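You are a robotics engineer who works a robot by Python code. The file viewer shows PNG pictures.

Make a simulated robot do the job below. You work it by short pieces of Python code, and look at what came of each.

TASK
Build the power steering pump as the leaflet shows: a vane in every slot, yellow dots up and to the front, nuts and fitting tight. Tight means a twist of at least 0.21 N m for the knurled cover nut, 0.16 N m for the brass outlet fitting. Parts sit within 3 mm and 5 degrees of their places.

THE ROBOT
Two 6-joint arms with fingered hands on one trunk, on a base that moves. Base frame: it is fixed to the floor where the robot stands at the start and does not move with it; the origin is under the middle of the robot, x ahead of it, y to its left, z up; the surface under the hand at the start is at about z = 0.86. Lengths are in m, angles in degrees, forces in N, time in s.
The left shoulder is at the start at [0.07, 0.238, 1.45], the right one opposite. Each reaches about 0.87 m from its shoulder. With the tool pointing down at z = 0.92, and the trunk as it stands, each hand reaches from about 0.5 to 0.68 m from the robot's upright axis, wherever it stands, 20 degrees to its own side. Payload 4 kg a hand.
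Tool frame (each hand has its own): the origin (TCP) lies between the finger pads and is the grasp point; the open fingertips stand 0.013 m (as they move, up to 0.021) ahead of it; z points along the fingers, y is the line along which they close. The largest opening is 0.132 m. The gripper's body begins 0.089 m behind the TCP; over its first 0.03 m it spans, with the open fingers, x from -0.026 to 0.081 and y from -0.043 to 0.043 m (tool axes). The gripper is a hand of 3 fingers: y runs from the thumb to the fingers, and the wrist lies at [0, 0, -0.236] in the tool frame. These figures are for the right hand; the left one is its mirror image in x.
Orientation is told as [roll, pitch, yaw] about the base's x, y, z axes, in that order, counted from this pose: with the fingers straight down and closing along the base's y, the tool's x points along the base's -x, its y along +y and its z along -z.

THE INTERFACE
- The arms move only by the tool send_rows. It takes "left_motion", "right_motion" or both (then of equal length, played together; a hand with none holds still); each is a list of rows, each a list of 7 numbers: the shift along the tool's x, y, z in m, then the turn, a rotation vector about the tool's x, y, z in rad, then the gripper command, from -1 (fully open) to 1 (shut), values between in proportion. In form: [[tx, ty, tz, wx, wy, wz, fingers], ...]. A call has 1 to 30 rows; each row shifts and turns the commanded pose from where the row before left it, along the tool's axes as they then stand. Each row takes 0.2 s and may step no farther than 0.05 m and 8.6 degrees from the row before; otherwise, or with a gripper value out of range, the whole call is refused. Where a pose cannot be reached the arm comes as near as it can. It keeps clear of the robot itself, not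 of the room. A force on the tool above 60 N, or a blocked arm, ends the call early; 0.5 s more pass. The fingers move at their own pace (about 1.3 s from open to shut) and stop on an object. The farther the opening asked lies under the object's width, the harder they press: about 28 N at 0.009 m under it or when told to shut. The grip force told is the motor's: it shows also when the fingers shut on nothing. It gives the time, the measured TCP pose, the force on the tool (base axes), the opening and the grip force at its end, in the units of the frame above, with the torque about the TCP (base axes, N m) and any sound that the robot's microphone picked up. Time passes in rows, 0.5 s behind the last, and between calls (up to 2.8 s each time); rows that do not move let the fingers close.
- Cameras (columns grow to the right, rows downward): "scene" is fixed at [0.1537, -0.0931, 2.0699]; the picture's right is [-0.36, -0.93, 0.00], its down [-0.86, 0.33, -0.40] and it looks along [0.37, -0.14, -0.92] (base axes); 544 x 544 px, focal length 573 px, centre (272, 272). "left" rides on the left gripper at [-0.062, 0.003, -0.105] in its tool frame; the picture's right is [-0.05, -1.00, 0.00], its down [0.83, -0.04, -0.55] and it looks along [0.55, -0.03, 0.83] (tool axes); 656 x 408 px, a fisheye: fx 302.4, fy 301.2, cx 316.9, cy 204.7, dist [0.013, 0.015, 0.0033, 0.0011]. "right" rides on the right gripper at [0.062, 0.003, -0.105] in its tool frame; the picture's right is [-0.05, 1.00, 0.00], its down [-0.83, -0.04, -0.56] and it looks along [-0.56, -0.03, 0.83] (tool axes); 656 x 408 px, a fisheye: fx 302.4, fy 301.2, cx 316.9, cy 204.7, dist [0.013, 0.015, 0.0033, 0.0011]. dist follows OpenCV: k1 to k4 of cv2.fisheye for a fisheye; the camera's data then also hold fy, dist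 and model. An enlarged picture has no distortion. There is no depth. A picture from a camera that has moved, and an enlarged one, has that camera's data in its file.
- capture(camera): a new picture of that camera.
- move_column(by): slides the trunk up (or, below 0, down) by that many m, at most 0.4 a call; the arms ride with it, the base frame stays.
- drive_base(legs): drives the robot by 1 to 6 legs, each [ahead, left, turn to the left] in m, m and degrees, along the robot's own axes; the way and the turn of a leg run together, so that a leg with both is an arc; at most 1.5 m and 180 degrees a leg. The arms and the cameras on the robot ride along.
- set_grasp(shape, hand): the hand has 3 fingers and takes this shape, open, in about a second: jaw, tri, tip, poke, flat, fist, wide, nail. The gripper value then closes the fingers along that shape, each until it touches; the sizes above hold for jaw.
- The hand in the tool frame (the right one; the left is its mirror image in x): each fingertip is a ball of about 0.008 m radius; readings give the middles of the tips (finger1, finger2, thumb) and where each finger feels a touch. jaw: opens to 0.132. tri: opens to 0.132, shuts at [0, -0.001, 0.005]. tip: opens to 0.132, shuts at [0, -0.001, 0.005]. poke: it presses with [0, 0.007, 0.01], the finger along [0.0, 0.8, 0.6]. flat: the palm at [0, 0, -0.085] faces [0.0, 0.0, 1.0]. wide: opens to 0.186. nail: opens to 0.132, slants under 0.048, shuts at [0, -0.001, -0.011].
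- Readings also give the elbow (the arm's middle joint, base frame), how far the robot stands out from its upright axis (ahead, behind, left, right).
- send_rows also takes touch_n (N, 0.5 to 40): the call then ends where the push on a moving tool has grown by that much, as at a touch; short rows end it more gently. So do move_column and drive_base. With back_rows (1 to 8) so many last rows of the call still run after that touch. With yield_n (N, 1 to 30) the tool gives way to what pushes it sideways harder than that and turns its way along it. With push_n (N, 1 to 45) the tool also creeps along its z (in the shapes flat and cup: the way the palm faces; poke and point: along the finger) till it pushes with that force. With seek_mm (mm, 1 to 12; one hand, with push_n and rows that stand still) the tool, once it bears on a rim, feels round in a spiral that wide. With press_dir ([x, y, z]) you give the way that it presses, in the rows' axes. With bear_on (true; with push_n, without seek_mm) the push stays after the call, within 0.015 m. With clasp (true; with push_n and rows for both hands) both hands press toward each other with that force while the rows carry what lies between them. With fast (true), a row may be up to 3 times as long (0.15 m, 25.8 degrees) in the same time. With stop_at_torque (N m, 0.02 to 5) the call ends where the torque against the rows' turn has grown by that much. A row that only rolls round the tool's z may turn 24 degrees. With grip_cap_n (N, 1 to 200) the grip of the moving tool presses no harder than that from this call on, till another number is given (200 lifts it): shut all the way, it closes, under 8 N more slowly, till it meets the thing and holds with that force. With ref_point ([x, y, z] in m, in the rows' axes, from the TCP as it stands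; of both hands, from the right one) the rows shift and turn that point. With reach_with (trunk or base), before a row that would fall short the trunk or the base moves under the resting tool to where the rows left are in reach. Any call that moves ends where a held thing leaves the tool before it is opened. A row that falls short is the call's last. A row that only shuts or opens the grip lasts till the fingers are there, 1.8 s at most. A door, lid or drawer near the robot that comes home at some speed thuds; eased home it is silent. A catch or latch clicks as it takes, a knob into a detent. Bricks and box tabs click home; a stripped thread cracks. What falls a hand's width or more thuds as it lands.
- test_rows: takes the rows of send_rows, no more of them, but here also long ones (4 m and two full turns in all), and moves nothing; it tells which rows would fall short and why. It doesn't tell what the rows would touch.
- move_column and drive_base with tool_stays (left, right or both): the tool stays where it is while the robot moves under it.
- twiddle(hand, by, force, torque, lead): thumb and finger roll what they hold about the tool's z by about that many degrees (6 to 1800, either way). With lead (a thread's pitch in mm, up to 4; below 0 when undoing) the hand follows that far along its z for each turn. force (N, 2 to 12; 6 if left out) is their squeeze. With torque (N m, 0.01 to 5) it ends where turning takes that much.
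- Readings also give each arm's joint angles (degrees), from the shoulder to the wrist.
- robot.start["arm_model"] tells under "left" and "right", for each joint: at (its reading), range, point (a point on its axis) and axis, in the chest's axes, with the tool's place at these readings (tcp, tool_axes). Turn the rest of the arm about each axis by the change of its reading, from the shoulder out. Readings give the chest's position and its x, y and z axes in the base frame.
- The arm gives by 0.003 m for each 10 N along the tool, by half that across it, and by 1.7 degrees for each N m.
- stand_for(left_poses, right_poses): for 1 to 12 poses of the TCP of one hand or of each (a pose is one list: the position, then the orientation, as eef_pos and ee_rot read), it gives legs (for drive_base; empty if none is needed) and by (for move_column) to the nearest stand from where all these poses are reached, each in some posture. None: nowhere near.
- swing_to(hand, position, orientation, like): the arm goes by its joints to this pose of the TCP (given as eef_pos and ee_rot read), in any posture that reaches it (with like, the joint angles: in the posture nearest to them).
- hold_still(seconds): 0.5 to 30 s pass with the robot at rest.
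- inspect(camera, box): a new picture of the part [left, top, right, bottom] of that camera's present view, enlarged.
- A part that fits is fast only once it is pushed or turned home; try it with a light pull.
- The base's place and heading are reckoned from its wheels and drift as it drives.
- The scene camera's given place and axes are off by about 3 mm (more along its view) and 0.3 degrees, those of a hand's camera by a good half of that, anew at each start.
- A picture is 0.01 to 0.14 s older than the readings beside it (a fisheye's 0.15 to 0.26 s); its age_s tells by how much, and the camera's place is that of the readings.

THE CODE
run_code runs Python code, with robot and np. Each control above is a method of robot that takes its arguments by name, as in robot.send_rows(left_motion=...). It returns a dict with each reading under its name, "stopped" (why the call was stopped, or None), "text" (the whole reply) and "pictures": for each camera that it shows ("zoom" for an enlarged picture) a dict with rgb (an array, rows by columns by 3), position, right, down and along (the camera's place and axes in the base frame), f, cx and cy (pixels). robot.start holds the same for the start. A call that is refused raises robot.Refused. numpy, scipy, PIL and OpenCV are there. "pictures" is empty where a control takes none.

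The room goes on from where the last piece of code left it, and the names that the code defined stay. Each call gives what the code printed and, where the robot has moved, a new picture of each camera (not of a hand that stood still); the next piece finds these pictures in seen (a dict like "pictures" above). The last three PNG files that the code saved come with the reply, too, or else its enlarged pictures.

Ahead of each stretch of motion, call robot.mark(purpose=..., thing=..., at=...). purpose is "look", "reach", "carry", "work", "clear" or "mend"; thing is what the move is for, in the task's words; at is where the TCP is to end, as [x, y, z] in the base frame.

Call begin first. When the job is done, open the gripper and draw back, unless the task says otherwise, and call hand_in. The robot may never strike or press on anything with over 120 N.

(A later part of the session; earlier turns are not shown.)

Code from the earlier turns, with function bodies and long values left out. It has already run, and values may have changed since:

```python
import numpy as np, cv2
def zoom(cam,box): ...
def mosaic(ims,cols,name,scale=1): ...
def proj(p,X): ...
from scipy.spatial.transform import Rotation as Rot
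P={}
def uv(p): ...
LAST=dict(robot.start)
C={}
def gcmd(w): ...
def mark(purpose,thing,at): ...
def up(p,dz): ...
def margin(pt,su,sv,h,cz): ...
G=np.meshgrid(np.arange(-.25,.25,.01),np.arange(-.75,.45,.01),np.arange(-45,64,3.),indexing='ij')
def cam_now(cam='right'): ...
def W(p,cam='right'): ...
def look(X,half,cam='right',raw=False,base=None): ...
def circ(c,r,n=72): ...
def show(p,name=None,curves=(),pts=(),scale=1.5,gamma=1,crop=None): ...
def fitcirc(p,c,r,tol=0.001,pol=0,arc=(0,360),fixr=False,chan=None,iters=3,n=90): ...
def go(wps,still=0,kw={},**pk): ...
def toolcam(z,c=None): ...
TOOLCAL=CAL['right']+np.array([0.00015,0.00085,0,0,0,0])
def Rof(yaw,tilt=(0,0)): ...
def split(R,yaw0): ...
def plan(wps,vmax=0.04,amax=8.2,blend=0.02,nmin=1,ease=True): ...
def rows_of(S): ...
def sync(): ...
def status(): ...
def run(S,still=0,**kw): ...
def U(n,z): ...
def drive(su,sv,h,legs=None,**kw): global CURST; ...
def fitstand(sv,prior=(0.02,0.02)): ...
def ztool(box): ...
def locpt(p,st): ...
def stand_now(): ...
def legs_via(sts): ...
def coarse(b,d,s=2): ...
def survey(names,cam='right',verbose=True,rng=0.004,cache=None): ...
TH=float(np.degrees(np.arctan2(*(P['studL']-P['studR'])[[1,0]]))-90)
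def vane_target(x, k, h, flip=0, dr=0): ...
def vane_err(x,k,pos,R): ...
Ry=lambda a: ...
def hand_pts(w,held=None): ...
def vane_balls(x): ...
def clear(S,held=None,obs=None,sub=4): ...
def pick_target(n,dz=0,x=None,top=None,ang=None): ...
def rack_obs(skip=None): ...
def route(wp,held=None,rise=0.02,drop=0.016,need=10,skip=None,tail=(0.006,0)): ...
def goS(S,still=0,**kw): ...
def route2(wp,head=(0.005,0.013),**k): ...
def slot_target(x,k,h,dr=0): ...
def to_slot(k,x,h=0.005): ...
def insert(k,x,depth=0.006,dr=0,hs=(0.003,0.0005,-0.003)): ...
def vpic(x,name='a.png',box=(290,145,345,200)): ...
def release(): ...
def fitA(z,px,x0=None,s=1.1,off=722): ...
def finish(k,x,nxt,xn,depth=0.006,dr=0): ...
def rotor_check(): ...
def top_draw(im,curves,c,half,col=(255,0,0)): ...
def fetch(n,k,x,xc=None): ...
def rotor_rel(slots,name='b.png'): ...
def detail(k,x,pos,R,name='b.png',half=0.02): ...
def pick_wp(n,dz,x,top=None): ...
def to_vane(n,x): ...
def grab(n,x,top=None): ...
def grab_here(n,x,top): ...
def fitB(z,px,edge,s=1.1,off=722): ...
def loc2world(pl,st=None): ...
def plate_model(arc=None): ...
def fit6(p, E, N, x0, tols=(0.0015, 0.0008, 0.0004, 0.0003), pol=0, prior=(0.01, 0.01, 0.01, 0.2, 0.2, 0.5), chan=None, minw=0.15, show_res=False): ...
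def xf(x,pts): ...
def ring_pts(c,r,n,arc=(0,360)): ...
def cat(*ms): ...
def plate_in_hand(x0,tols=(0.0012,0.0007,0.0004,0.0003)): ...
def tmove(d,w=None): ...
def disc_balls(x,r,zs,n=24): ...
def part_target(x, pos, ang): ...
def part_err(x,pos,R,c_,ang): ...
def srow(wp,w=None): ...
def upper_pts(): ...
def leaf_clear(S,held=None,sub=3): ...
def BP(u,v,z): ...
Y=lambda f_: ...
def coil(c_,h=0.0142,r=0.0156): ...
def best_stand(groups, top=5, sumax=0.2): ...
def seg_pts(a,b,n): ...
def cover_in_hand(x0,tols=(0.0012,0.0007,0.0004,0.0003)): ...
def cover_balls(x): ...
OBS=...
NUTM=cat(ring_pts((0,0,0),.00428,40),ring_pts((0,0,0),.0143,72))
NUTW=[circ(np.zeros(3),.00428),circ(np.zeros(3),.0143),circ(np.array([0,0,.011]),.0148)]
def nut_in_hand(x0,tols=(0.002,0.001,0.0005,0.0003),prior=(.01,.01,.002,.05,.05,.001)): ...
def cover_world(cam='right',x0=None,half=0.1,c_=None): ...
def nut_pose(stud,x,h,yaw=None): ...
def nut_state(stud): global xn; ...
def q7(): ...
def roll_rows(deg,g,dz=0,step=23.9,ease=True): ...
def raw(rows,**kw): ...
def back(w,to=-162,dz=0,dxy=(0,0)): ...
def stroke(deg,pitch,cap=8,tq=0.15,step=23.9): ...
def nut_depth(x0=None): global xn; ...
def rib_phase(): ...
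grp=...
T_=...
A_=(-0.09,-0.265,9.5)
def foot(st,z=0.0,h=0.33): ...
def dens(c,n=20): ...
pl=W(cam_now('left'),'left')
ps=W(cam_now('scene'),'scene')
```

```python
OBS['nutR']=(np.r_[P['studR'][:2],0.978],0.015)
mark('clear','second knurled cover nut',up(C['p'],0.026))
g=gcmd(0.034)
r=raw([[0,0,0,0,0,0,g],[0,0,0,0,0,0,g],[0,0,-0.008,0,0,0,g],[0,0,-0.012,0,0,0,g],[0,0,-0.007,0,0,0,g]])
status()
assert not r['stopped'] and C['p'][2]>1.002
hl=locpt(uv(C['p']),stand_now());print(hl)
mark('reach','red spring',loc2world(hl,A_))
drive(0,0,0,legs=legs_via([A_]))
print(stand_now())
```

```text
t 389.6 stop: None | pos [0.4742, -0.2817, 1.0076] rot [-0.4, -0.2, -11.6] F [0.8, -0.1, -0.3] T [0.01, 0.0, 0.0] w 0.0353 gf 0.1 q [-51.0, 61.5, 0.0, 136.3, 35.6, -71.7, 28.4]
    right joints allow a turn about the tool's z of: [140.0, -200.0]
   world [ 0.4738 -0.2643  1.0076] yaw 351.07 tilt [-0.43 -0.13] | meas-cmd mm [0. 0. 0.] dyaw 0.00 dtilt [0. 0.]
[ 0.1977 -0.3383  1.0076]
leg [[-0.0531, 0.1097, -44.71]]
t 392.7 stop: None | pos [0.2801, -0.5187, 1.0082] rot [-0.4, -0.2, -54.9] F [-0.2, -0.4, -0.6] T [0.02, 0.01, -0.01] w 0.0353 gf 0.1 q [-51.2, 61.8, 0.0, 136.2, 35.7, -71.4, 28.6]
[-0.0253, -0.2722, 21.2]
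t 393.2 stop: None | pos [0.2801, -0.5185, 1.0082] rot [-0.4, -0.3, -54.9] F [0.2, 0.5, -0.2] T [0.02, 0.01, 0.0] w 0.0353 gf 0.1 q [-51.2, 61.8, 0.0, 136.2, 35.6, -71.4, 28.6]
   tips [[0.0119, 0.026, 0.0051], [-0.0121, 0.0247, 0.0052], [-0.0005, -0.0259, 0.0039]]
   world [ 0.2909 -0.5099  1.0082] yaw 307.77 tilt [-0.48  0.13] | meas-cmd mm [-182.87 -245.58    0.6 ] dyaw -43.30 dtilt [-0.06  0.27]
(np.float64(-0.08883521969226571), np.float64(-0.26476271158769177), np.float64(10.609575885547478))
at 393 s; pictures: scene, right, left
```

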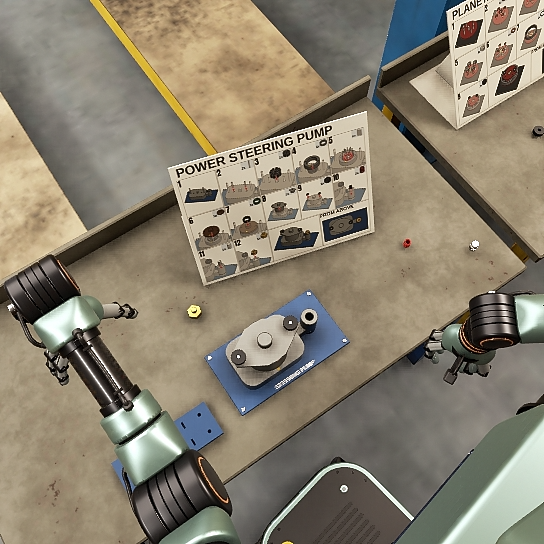

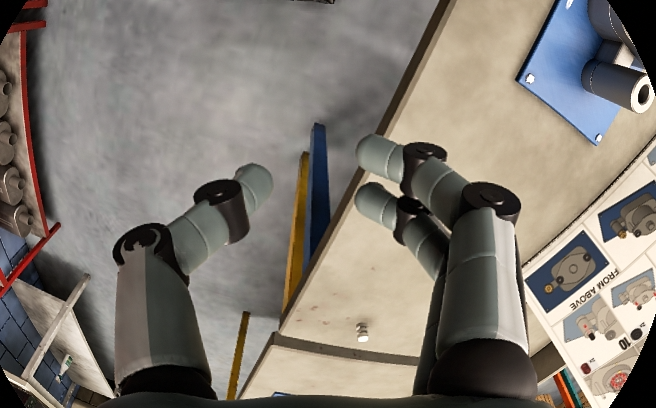

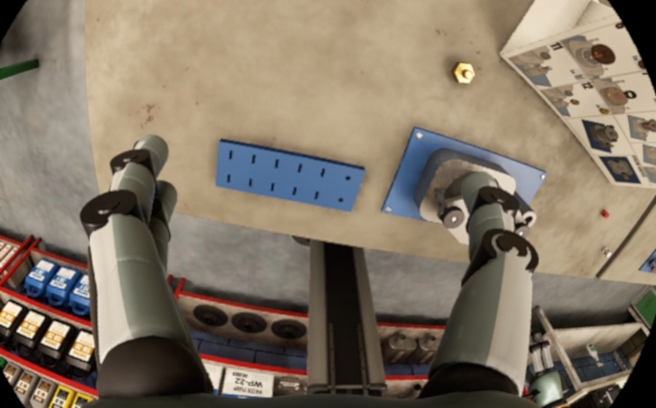

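```python
b=cam_now('right');pr=W(b,'right')
show(pr,'a.png',pts=[P[k] for k in('bNR','bFR','valve','spool','red','bNL')],scale=2)
for k in('bNR','bFR','valve','spool'): print(k,proj(pr,P[k])*2)
z1=zoom('scene',[195,235,275,285]);z2=zoom('scene',[320,165,375,210]);z3=zoom('scene',[395,225,490,262])
mosaic([z1['rgb'],z2['rgb'],z3['rgb']],3,'b.png')
```

```text
bNR [1051.1671  163.9847]
bFR [1189.0202  283.2611]
valve [1278.2946  197.6678]
spool [713.1806 681.4288]
at 393 s; pictures: a.png, b.png
```

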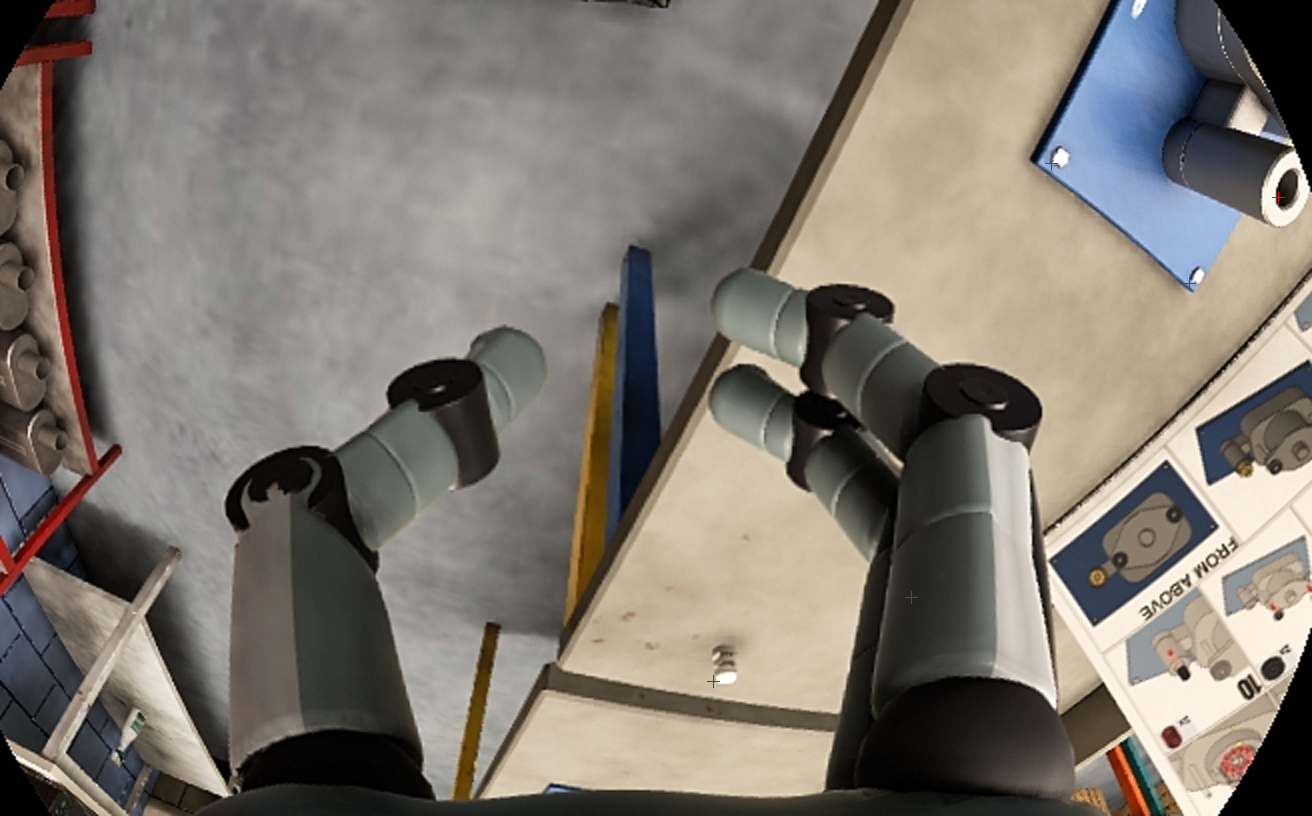

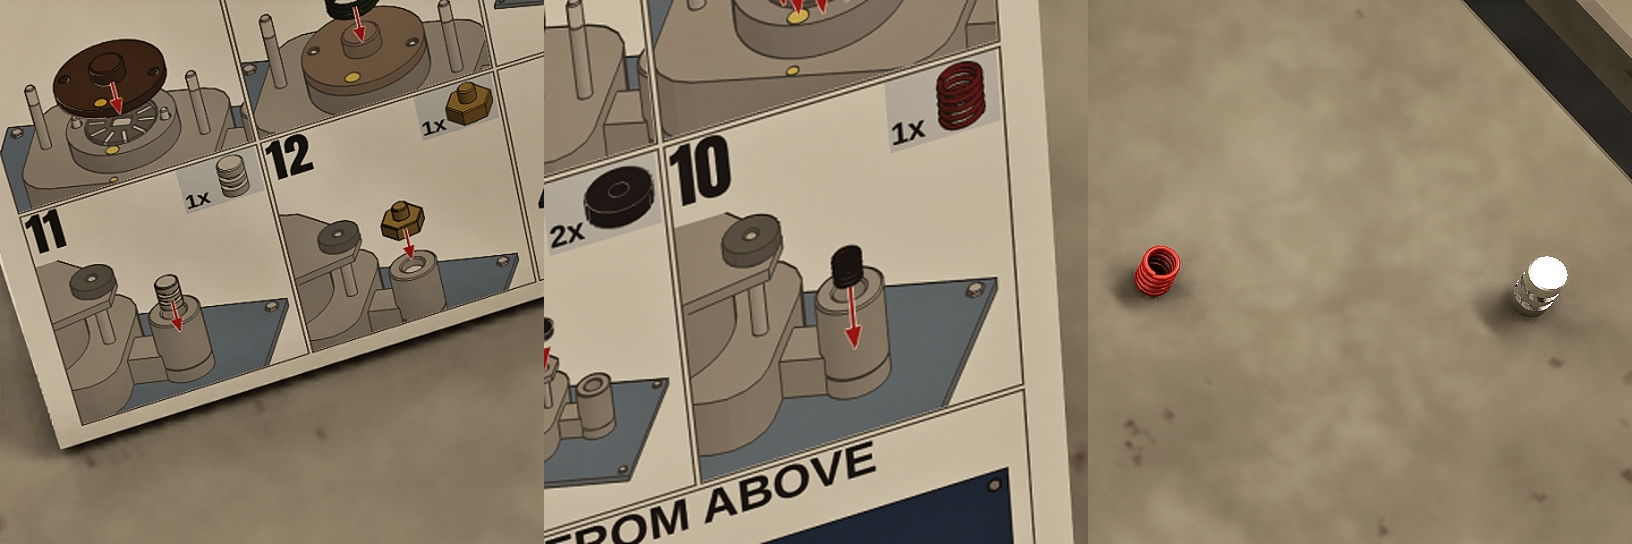

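```python
coarse(b,{'bNR':(1061,157),'bFR':(1198,275),'valve':(1287,188),'spool':(725.5,677)})
try:
    sv=survey(['bNR','bFR','valve','spool']);fitstand(sv)
except Exception as e: print('survey',repr(e))
print(stand_now())
zs=look(up(P['spool'],-0.013),0.025);zv=look(up(P['valve'],-0.025),0.05)
mosaic([show(zs,curves=[circ(P['spool'],.0077),circ(np.r_[P['spool'][:2],0.8587],.0077)],scale=1,gamma=.8),show(zv,curves=[circ(P['valve'],.0093),circ(P['valve'],.018)],scale=1,gamma=.8)],2,'a.png')
```

```text
stand ['bNR', 'bFR', 'valve', 'spool'] [-4.78  9.48 -0.    0.02  0.01 37.71] DP [-0.01  0.37 -0.55 -1.04 -0.04  0.01] res [0.6 0.9 0.7 0.  0.1 0.3 0.  1.3]
   bNR off [ 0.99 -0.33] dims [0.58 0.73] ang 0.0 
   bFR off [1.98 0.11] dims [0.36 0.58] ang 0.0 REJ
   valve off [1.33 0.52] dims [0.47 0.53] ang 0.0 REJ
survey KeyError('spool')
(np.float64(-0.09075897877634143), np.float64(-0.26688003781381525), np.float64(10.102887866462385))
at 393 s; pictures: a.png
```

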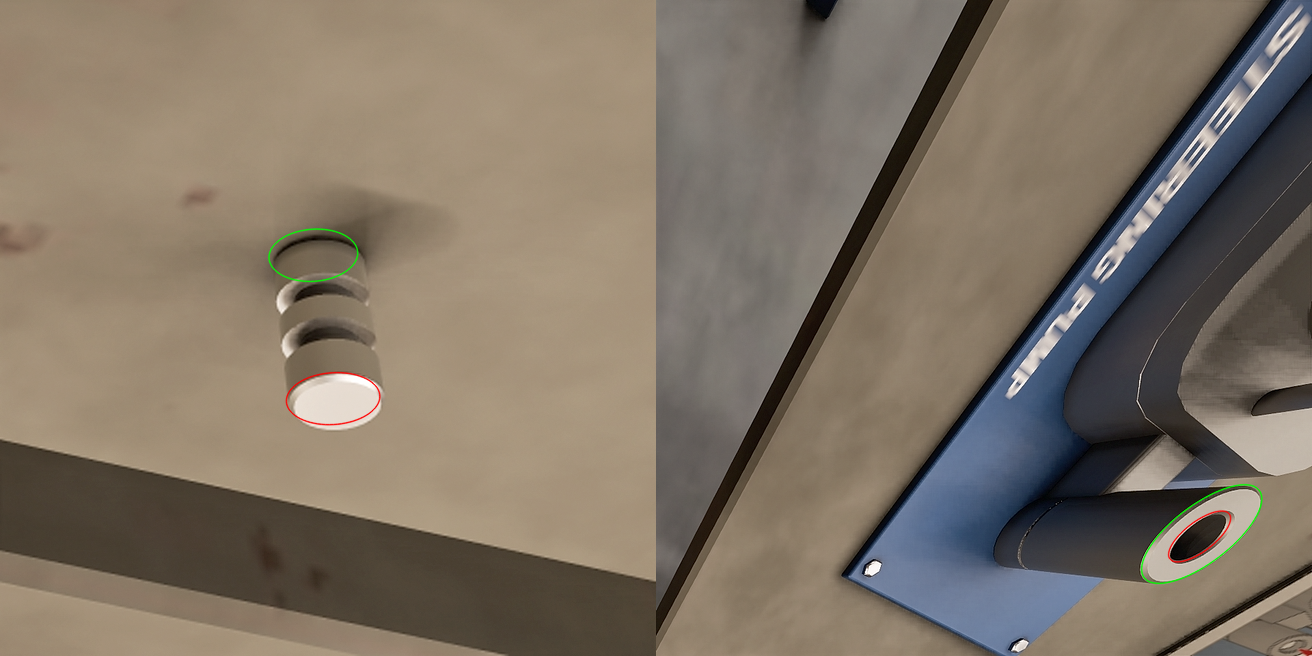

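```python
z1=zoom('scene',[222,255,236,269]);z2=zoom('scene',[212,272,228,288]);z3=zoom('scene',[467,237,483,253])
zs=look(up(P['spool'],-0.013),0.018)
mosaic([show(z1,scale=1,gamma=.8),show(z2,scale=1,gamma=.8),show(zs,scale=.83,gamma=.8)[::-1,::-1]],3,'a.png')
z4=zoom('scene',[257,244,273,260]);z5=zoom('scene',[246,262,264,280]);z6=zoom('scene',[186,303,204,321])
mosaic([show(z4,scale=1,gamma=.8),show(z5,scale=1,gamma=.8),show(z6,scale=1,gamma=.8)],3,'b.png')
```

```text
at 393 s; pictures: a.png, b.png
```

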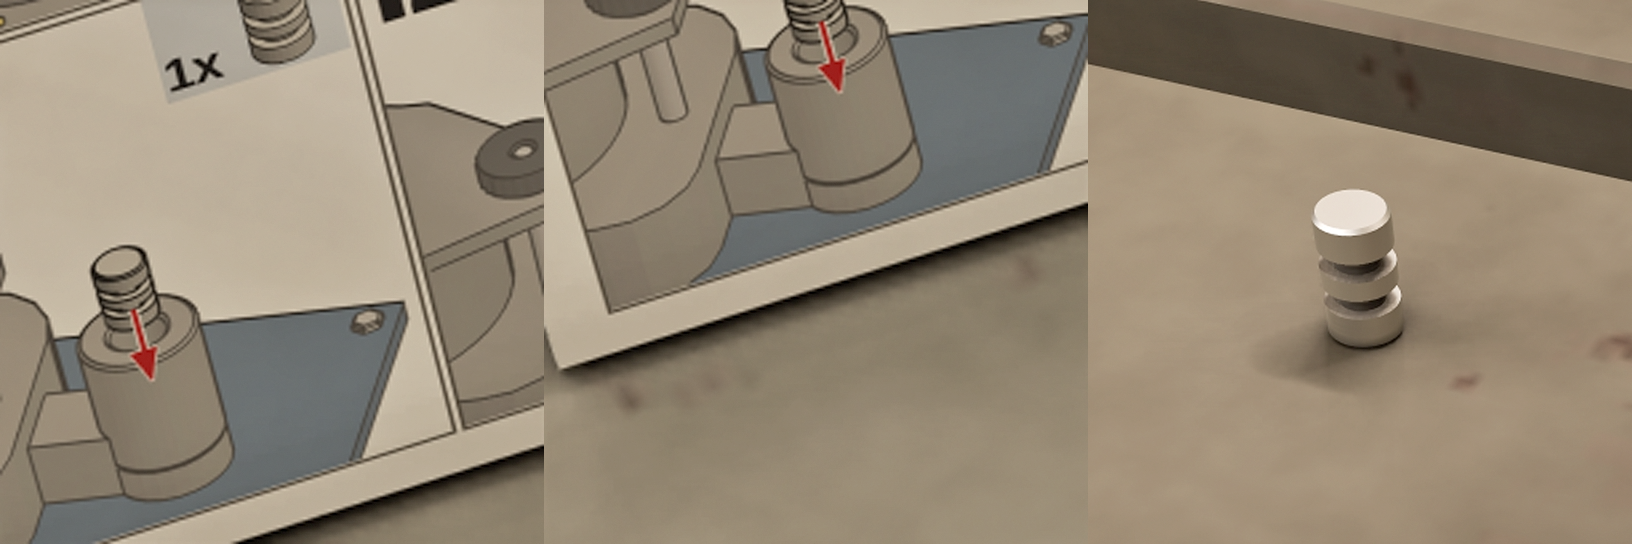

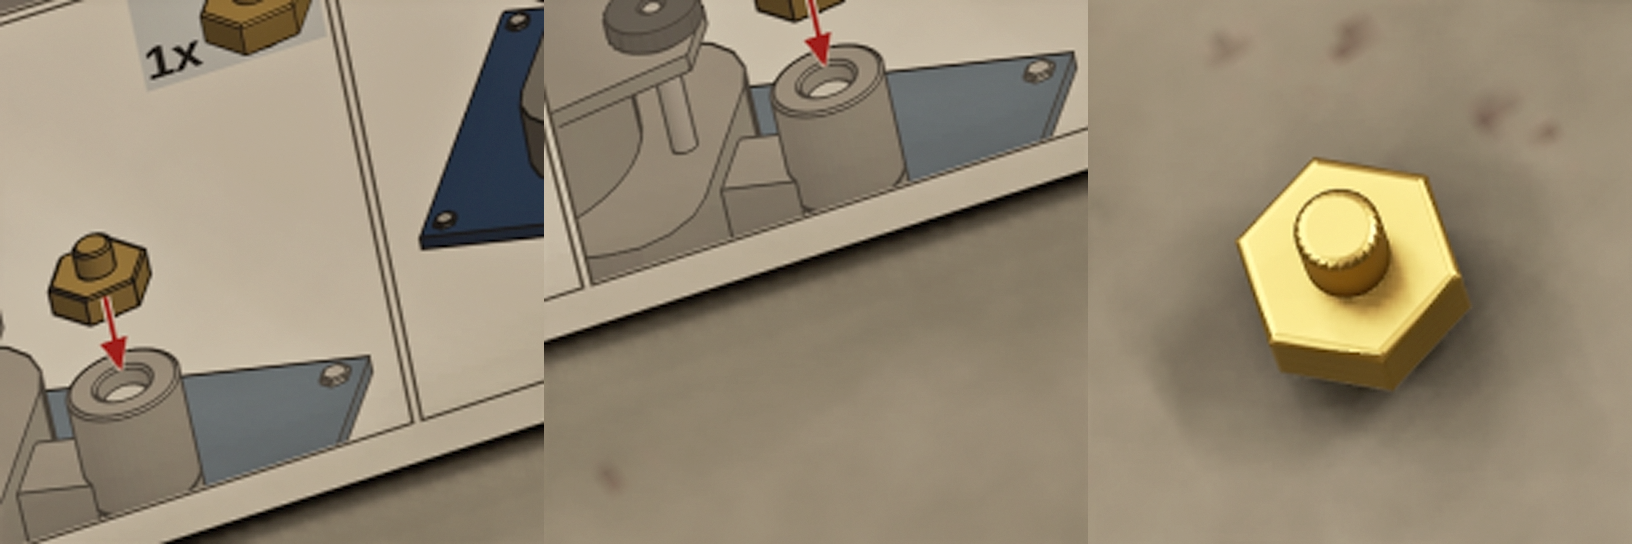

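```python
YV=360+TH-90
XR=np.array([0,0.0024,0])
def at_tool(X,xt,yaw,z): return np.r_[(np.array(X)-Rof(yaw)@xt)[:2],z]
pg=at_tool(P['red'],XR,YV,0.881)
S=plan([(up(pg,0.045),YV,0.028,(0,0)),(pg,YV,0.028,(0,0))],vmax=0.04,blend=0.04)
print(len(S),clear(S),leaf_clear(S));print(S.round(3))
print(robot.test_rows(right_motion=rows_of(S))['text'])
for y in (YV-30,YV-15,YV,YV+15,YV+30):
    s=np.r_[at_tool(P['valve'],XR,y,0.947),y,0.02,0,0];print(y,{k:v for k,v in clear([s],sub=1).items() if k in('nutR','flR','valve','cup')})
```

```text
10 {'studL': 343.5, 'studR': 238.0, 'valve': 194.3, 'cboss': 279.2, 'cup': 251.0, 'flL': 321.9, 'flR': 228.6, 'fit': 441.5, 'nutL': 332.5, 'nutR': 227.0} 41.6
[[  0.31   -0.522   1.002 305.497   0.034  -0.445   0.127]
 [  0.346  -0.533   0.992 302.559   0.033  -0.386   0.111]
 [  0.383  -0.545   0.982 299.62    0.032  -0.327   0.094]
 [  0.42   -0.556   0.972 296.682   0.031  -0.268   0.077]
 [  0.457  -0.567   0.962 293.744   0.031  -0.21    0.06 ]
 [  0.493  -0.579   0.952 290.806   0.03   -0.151   0.043]
 [  0.53   -0.59    0.942 287.868   0.029  -0.092   0.026]
 [  0.567  -0.601   0.93  284.96    0.028  -0.034   0.01 ]
 [  0.588  -0.608   0.901 283.258   0.028   0.      0.   ]
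 [  0.588  -0.608   0.881 283.258   0.028   0.      0.   ]]
every row is in reach
right fingertips at the last pose, as now bent (base frame): [[0.6, -0.606, 0.875], [0.604, -0.63, 0.875], [0.552, -0.628, 0.876]]
253.25799644221735 {'valve': 0.8, 'cup': 38.9, 'flR': 14.7, 'nutR': 17.1}
268.25799644221735 {'valve': 0.8, 'cup': 48.4, 'flR': 20.3, 'nutR': 21.8}
283.25799644221735 {'valve': 0.8, 'cup': 44.3, 'flR': 15.5, 'nutR': 17.0}
298.25799644221735 {'valve': 0.8, 'cup': 36.9, 'flR': 11.2, 'nutR': 12.6}
313.25799644221735 {'valve': 0.8, 'cup': 28.8, 'flR': 3.1, 'nutR': 5.5}
at 393 s; pictures: scene
```

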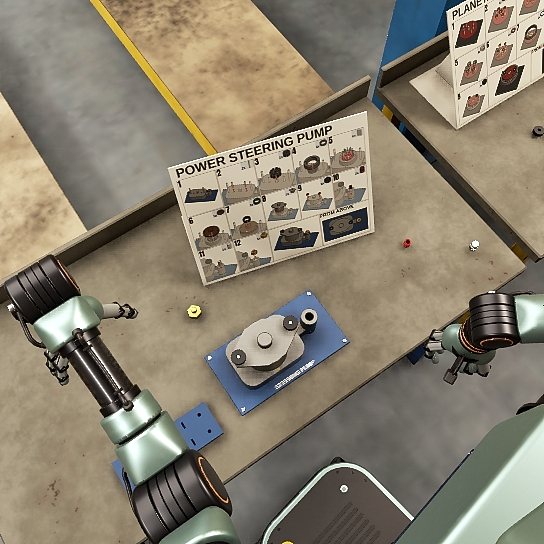

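```python
mark('reach','red spring',pg)
r=go([(up(pg,0.05),YV,0.028,(0,0)),(pg,YV,0.028,(0,0))],vmax=0.035,blend=0.04,still=2)
z=ztool([275,135,365,225]);show(z,'a.png',curves=[circ([0,0.0024,0.0047],.007),circ([0,0.0024,0.021],.007)],scale=1.3,gamma=.8)
```

```text
t 396.2 stop: None | pos [0.5766, -0.6223, 0.8819] rot [0.0, -0.1, -78.8] F [0.2, -0.3, 0.4] T [-0.02, -0.04, 0.02] w 0.0278 gf 0.0 q [15.3, 34.1, 0.0, 50.2, 34.6, -71.8, -12.0]
    right joints allow a turn about the tool's z of: [180.0, -160.0]
    meanF [-0.02, -0.35, -0.57]
   world [ 0.5877 -0.6077  0.8819] yaw 283.36 tilt [-0.1  -0.02] | meas-cmd mm [-0.29  0.    0.89] dyaw 0.10 dtilt [-0.1  -0.02]
at 396 s; pictures: scene, right, a.png
```

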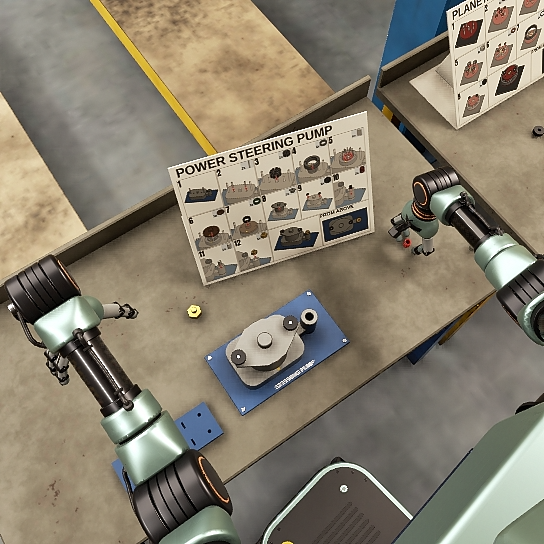

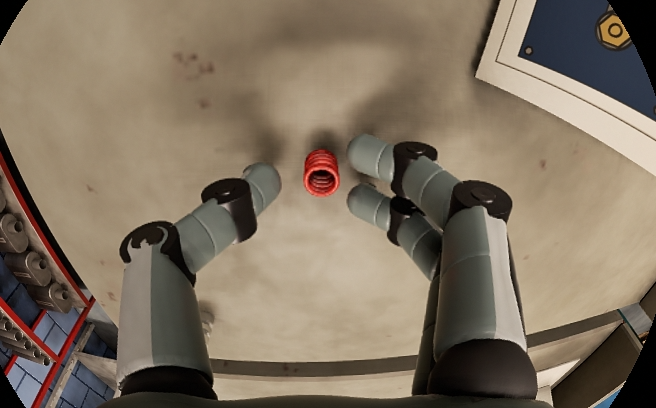

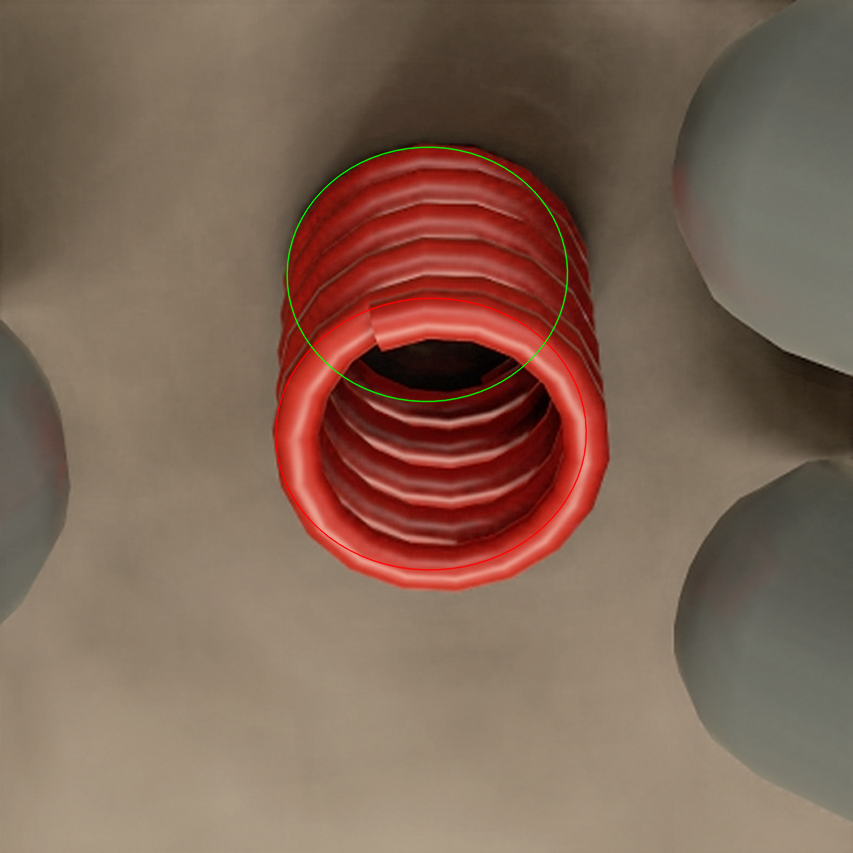

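```python
zt=C['p'][2]-0.0004-0.8587;print('table in tool',zt)
def tcirc(z,c,r,arc,chan=(1,-1,0),pol=-1,tol=0.0012,fixr=False): return fitcirc(z,c,r,tol=tol,pol=pol,arc=arc,fixr=fixr,chan=chan)
for zt_ in (0.021,0.022,0.023):
  for h in (0.015,0.016,0.017,0.018):
    c1,r1,e1,i1=tcirc(z,[0.0,0.003,zt_-h+0.001],0.0075,(75,285))
    c0,r0,e0,i0=tcirc(z,[0.0,0.003,zt_-0.001],r1,(-70,70),fixr=True)
    print(zt_,h,'top',(c1*1000).round(2),round(r1*1000,2),round(i1,2),'bottom',(c0*1000).round(2),round(i0,2))
```

```text
table in tool 0.02190000000000003
0.021 0.015 top [-1.95  2.85  7.  ] 7.68 0.99 bottom [-0.2   2.88 20.  ] 1.0
0.021 0.016 top [-1.38  2.86  6.  ] 7.61 0.99 bottom [-0.12  2.89 20.  ] 1.0
0.021 0.017 top [-0.81  2.87  5.  ] 7.54 1.0 bottom [-0.04  2.88 20.  ] 1.0
0.021 0.018 top [-0.24  2.88  4.  ] 7.48 1.0 bottom [ 0.04  2.88 20.  ] 1.0
0.022 0.015 top [-1.63  2.82  8.  ] 7.74 0.52 bottom [-0.7   2.88 21.  ] 1.0
0.022 0.016 top [-1.95  2.85  7.  ] 7.68 0.99 bottom [-0.63  2.88 21.  ] 1.0
0.022 0.017 top [-1.38  2.86  6.  ] 7.61 0.99 bottom [-0.54  2.87 21.  ] 1.0
0.022 0.018 top [-0.81  2.87  5.  ] 7.54 1.0 bottom [-0.46  2.87 21.  ] 1.0
0.023 0.015 top [-2.07  2.81  9.  ] 7.81 0.47 bottom [-1.2   2.87 22.  ] 1.0
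0.023 0.016 top [-1.63  2.82  8.  ] 7.74 0.52 bottom [-1.12  2.87 22.  ] 1.0
0.023 0.017 top [-1.95  2.85  7.  ] 7.68 0.99 bottom [-1.05  2.86 22.  ] 1.0
0.023 0.018 top [-1.38  2.86  6.  ] 7.61 0.99 bottom [-0.96  2.86 22.  ] 1.0
at 396 s; pictures: none, as the robot has not moved
```

```python
sync()
s1=tmove([-0.0005,0.0004,0.0028],w=0.020);s2=s1.copy();s2[4]=0
mark('reach','red spring',s1[:3])
r=run([s1,s1,s2],still=2,grip_cap_n=5)
print(LAST['right_fingertips'])
z=ztool([275,135,365,225]);show(z,'a.png',curves=[circ([0,0.0024,0.0017],.0075),circ([0,0.0024,0.0182],.0075)],scale=1.3,gamma=.8)
```

```text
t 398.2 stop: None | pos [0.5792, -0.6241, 0.8785] rot [0.0, -0.1, -78.8] F [0.1, -0.3, -0.1] T [-0.01, -0.01, -0.03] w 0.007 gf 4.9 q [16.0, 33.8, 0.0, 48.6, 34.3, -71.1, -12.7]
    right_touch: [[0.006, 0.0076, 0.0051], [-0.0068, 0.0067, 0.0052], [-0.0001, -0.0041, 0.0043]]
    right joints allow a turn about the tool's z of: [180.0, -160.0]
    meanF [0.02, 0.08, 0.25]
   world [ 0.5903 -0.6095  0.8785] yaw 283.36 tilt [-0.1  -0.02] | meas-cmd mm [ 2.16 -1.3  -0.6 ] dyaw 0.00 dtilt [0. 0.]
[[0.0119, 0.0113, 0.0051], [-0.0123, 0.0111, 0.0046], [0.0006, -0.0113, 0.0036]]
at 398 s; pictures: scene, right, a.png
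```

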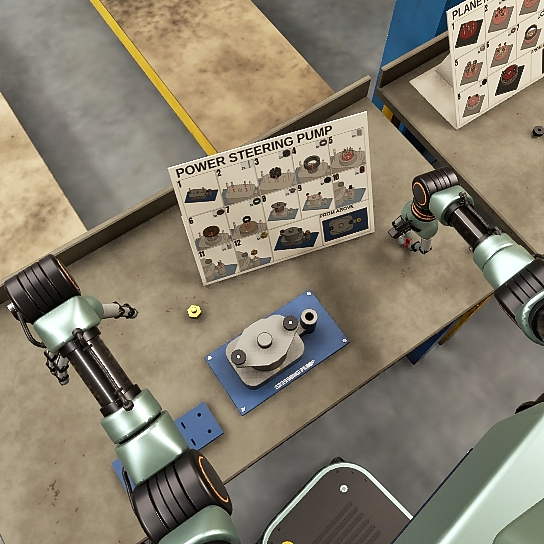

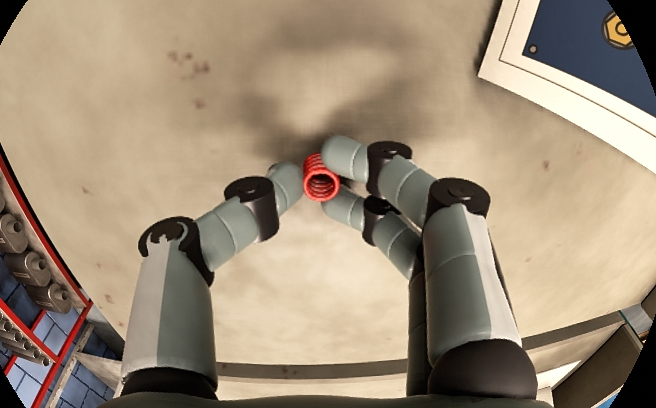

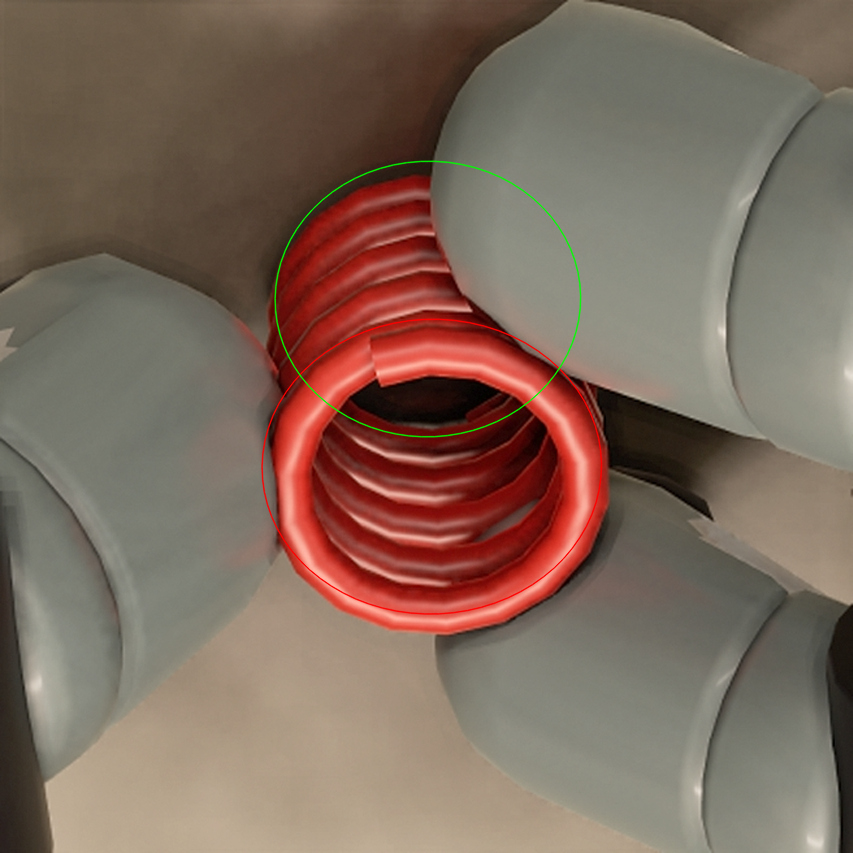

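```python
SH=0.0185
SPM=cat(ring_pts((0,0,0.001),.0075,50,arc=(80,280)),ring_pts((0,0,SH-0.001),.0075,30,arc=(-85,-5)),ring_pts((0,0,0.001),.0055,30,arc=(-80,80)))
SPpol=np.r_[-np.ones(80),np.zeros(30)]
def spring_in_hand(x0):
    z=ztool([285,140,357,212]);x,g=fit6(z,*SPM,x0,tols=(0.001,0.0006,0.0004,0.0003),pol=SPpol,chan=(1,-1,0),prior=(.003,.003,.0005,.1,.1,.001));return x,z
xs,z=spring_in_hand(np.array([-0.0005,0.0027,0.0007,0,0,0]))
print('bottom in tool',(xf(xs,[[0,0,SH]])[0]*1000).round(2))
show(z,'a.png',curves=[xf(xs,circ([0,0,0.001],.0075)),xf(xs,circ([0,0,SH-0.001],.0075)),xf(xs,circ([0,0,0.001],.0055))],scale=1.3,gamma=.8)
def place_pose(x,Hh,tip,yaw,frac=1.0):
    # tool pose with the part's axis upright and its lower end's centre at tip
    ax=Rot.from_rotvec(x[3:]).apply([0,0,1]);rv=np.cross(ax,[0,0,1])*frac
    R=Rof(yaw)@Rot.from_rotvec(rv).as_matrix();y,t=split(R,yaw)
    return np.r_[np.array(tip)-R@xf(x,[[0,0,Hh]])[0],y,0,t]
tg=place_pose(xs,SH,up(P['valve'],0.004),YV);print(tg.round(4))
p0=C['p'].copy();u0,v0,_=uv(p0)
wp=[(up(p0,0.025),None,0,None),(BP(0.41,-0.62,0.955),None,0,None),(up(tg[:3],0.018),tg[3],0,tg[5:]),(tg[:3],tg[3],0,tg[5:])]
S=plan(wp,vmax=0.035,blend=0.035);S[:,4]=0;held=disc_balls(xs,.0075,[0.009,SH-.002])
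print(len(S),clear(S,held),leaf_clear(S,held));print(robot.test_rows(right_motion=rows_of(S))['text'])
```

```text
fit6 t [-0.16  2.75 -0.71] yaw 0.00 axis [ 0.15 -1.63] inl 0.80
bottom in tool [-0.11  2.23 17.78]
[  0.484   -0.3127   0.9539 283.258    0.       0.2323  -1.6191]
12 {'studL': 147.7, 'studR': 25.4, 'valve': 4.0, 'cboss': 75.5, 'cup': 42.6, 'flL': 121.8, 'flR': 13.3, 'fit': 213.8, 'nutL': 136.7, 'nutR': 14.4} 52.1
every row is in reach
right fingertips at the last pose, as now bent (base frame): [[0.495, -0.31, 0.949], [0.499, -0.334, 0.949], [0.475, -0.326, 0.949]]
at 398 s; pictures: scene, a.png
```

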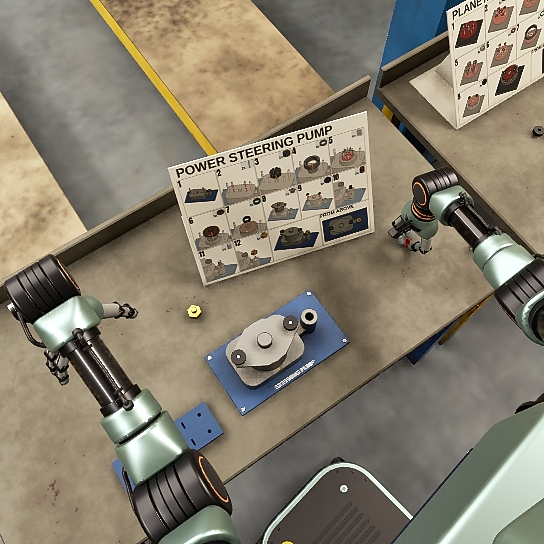

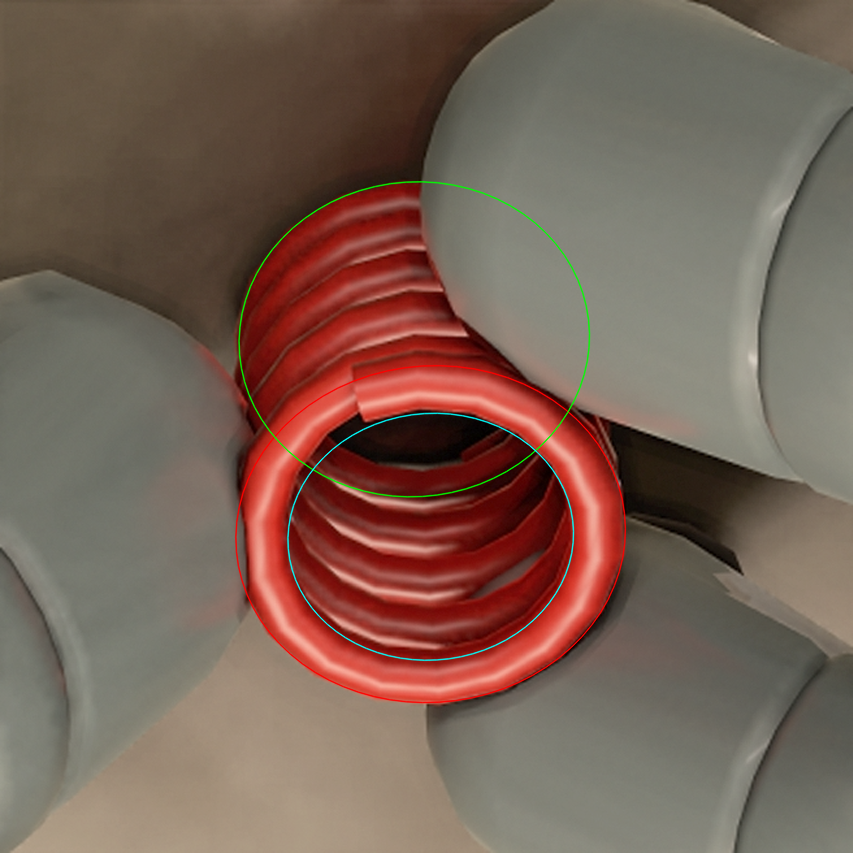

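```python
xs=np.r_[-0.00045,0.00278,-0.0001,xs[3:]]
tg=place_pose(xs,SH,up(P['valve'],0.004),YV)
wp=[(up(p0,0.025),None,0,None),(BP(0.41,-0.62,0.957),None,0,None),(up(tg[:3],0.018),tg[3],0,tg[5:]),(tg[:3],tg[3],0,tg[5:])]
S=plan(wp,vmax=0.035,blend=0.035);S[:,4]=0
mark('carry','red spring',tg[:3])
r=goS(S,still=2)
```

```text
t 401.2 stop: None | pos [0.4855, -0.324, 0.9533] rot [1.2, 0.2, -78.8] F [-0.1, -0.4, -1.6] T [0.02, -0.06, 0.0] w 0.0066 gf 4.4 q [6.3, -1.1, 0.0, 92.6, -1.2, -97.5, 10.2]
    right_touch: [[0.0067, 0.0089, 0.0052], [-0.0071, 0.0075, 0.0049], [-0.0003, -0.0039, 0.0036]]
    right joints allow a turn about the tool's z of: [160.0, -180.0]
    meanF [0.41, 0.12, -0.16]
   world [ 0.4854 -0.3131  0.9533] yaw 283.36 tilt [ 0.47 -1.12] | meas-cmd mm [ 1.52 -0.65 -1.23] dyaw 0.10 dtilt [0.24 0.5 ]
at 401 s; pictures: scene, right
```

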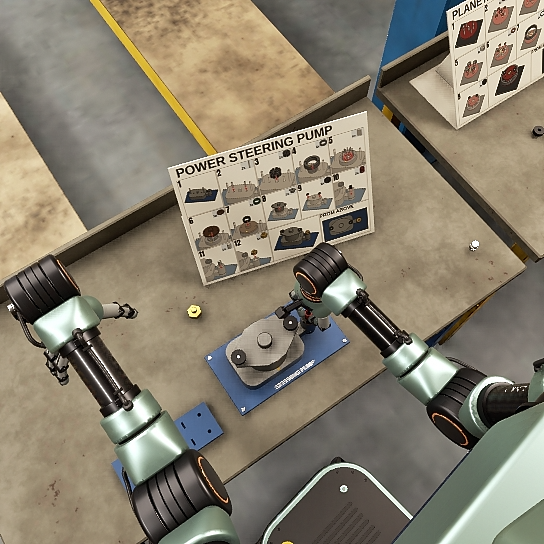

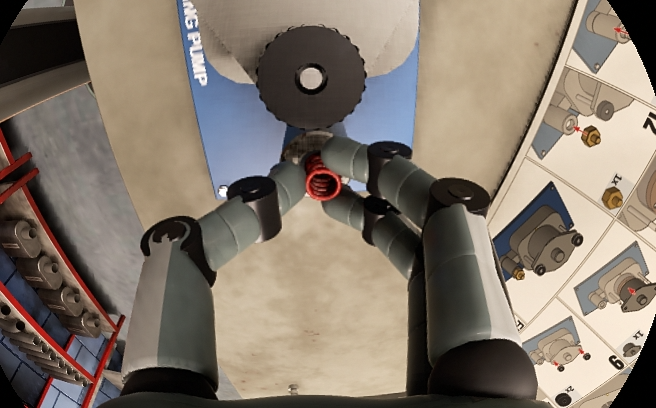

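```python
z=ztool([270,115,370,215]);
Rw=Rof(C['yaw'],C['tilt']);cv_=Rw.T@(P['valve']-C['p']);print('valve in tool by belief',(cv_*1000).round(2))
xs2,_=spring_in_hand(xs)
upv=Rw.T@np.array([0,0,-1.]);rv0=np.cross([0,0,1],upv)
xv=np.r_[cv_,rv0]
show(z,'a.png',curves=[xf(xv,circ([0,0,0],.0093)),xf(xv,circ([0,0,0],.017)),xf(xv,circ([0,0,0],.018)),xf(xs2,circ([0,0,SH-0.001],.0075))],scale=1.5,gamma=.7)
show(z,'b.png',scale=1.5,gamma=.7)
```

```text
valve in tool by belief [-0.39  2.14 22.39]
   fit6 t [-0.15  3.63 -0.45] yaw 0.03 axis [ 1.13 -2.8 ] inl 0.76
at 401 s; pictures: a.png, b.png
```

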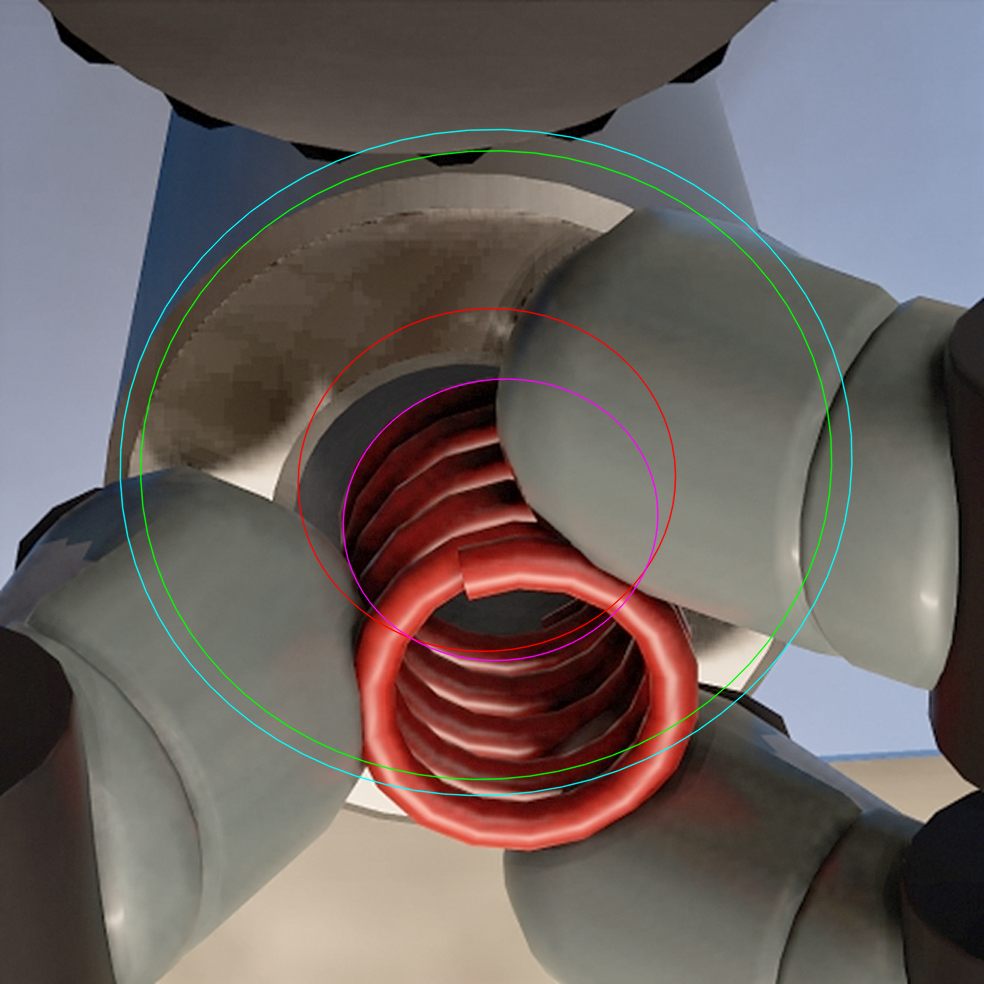

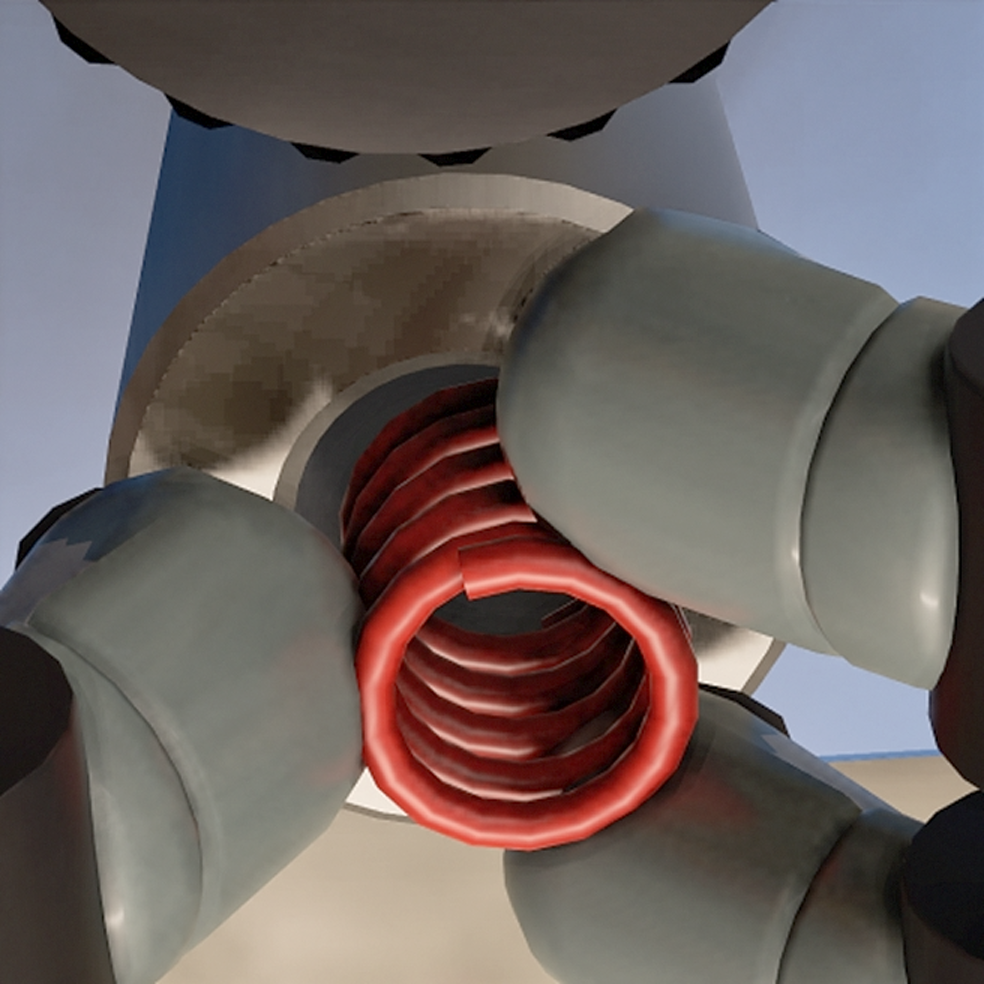

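```python
def valve_in_tool(d0=(0,0,0),verbose=True):
    Rw=Rof(C['yaw'],C['tilt']);upv=Rw.T@np.array([0,0,-1.]);rv0=np.cross([0,0,1],upv)
    cn=Rw.T@(np.r_[P['studR'][:2],0.9781]-C['p'])+d0
    pt=toolcam(cam_now('right'),TOOLCAL);q=proj(pt,cn);hw=0.021*pt['f']/np.linalg.norm(cn-pt['position'])
    zn=ztool([int(max(0,q[0]-hw)),int(max(0,q[1]-hw)),int(q[0]+hw),int(q[1]+hw)])
    x,g=fit6(zn,*cat(ring_pts((0,0,0),.015,72),ring_pts((0,0,0.0009),.00295,24)),np.r_[cn,rv0],tols=(0.0012,0.0007,0.0004,0.0003),prior=(.003,.003,.003,.002,.002,.001))
    cv_=x[:3]+Rw.T@(P['valve']-np.r_[P['studR'][:2],0.9781])
    return np.r_[cv_,rv0],x,zn
print(NUTW[0][0],NUTW[1][0],np.linalg.norm(NUTM[0][0]),np.linalg.norm(NUTM[0][-1]))
xv,xnn,zn=valve_in_tool((-0.0025,-0.0008,0));print('valve by nut',(xv[:3]*1000).round(2))
mosaic([show(zn,curves=[xf(xnn,circ([0,0,0],.015)),xf(xnn,circ([0,0,0.0009],.00295))],scale=1.2,gamma=.6),show(z,curves=[xf(xv,circ([0,0,0],.0095)),xf(xv,circ([0,0,0],.0165)),xf(xv,circ([0,0,0.0015],.018))],scale=1.2,gamma=.7)],2,'a.png')
```

```text
[0.0043 0.     0.    ] [0.0143 0.     0.    ] 0.00428 0.014300000000000002
   fit6 t [ 47.07   1.92 -21.74] yaw 0.00 axis [ 0.17 -1.62] inl 0.42
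valve by nut [-3.09  0.63 24.27]
at 401 s; pictures: a.png
```

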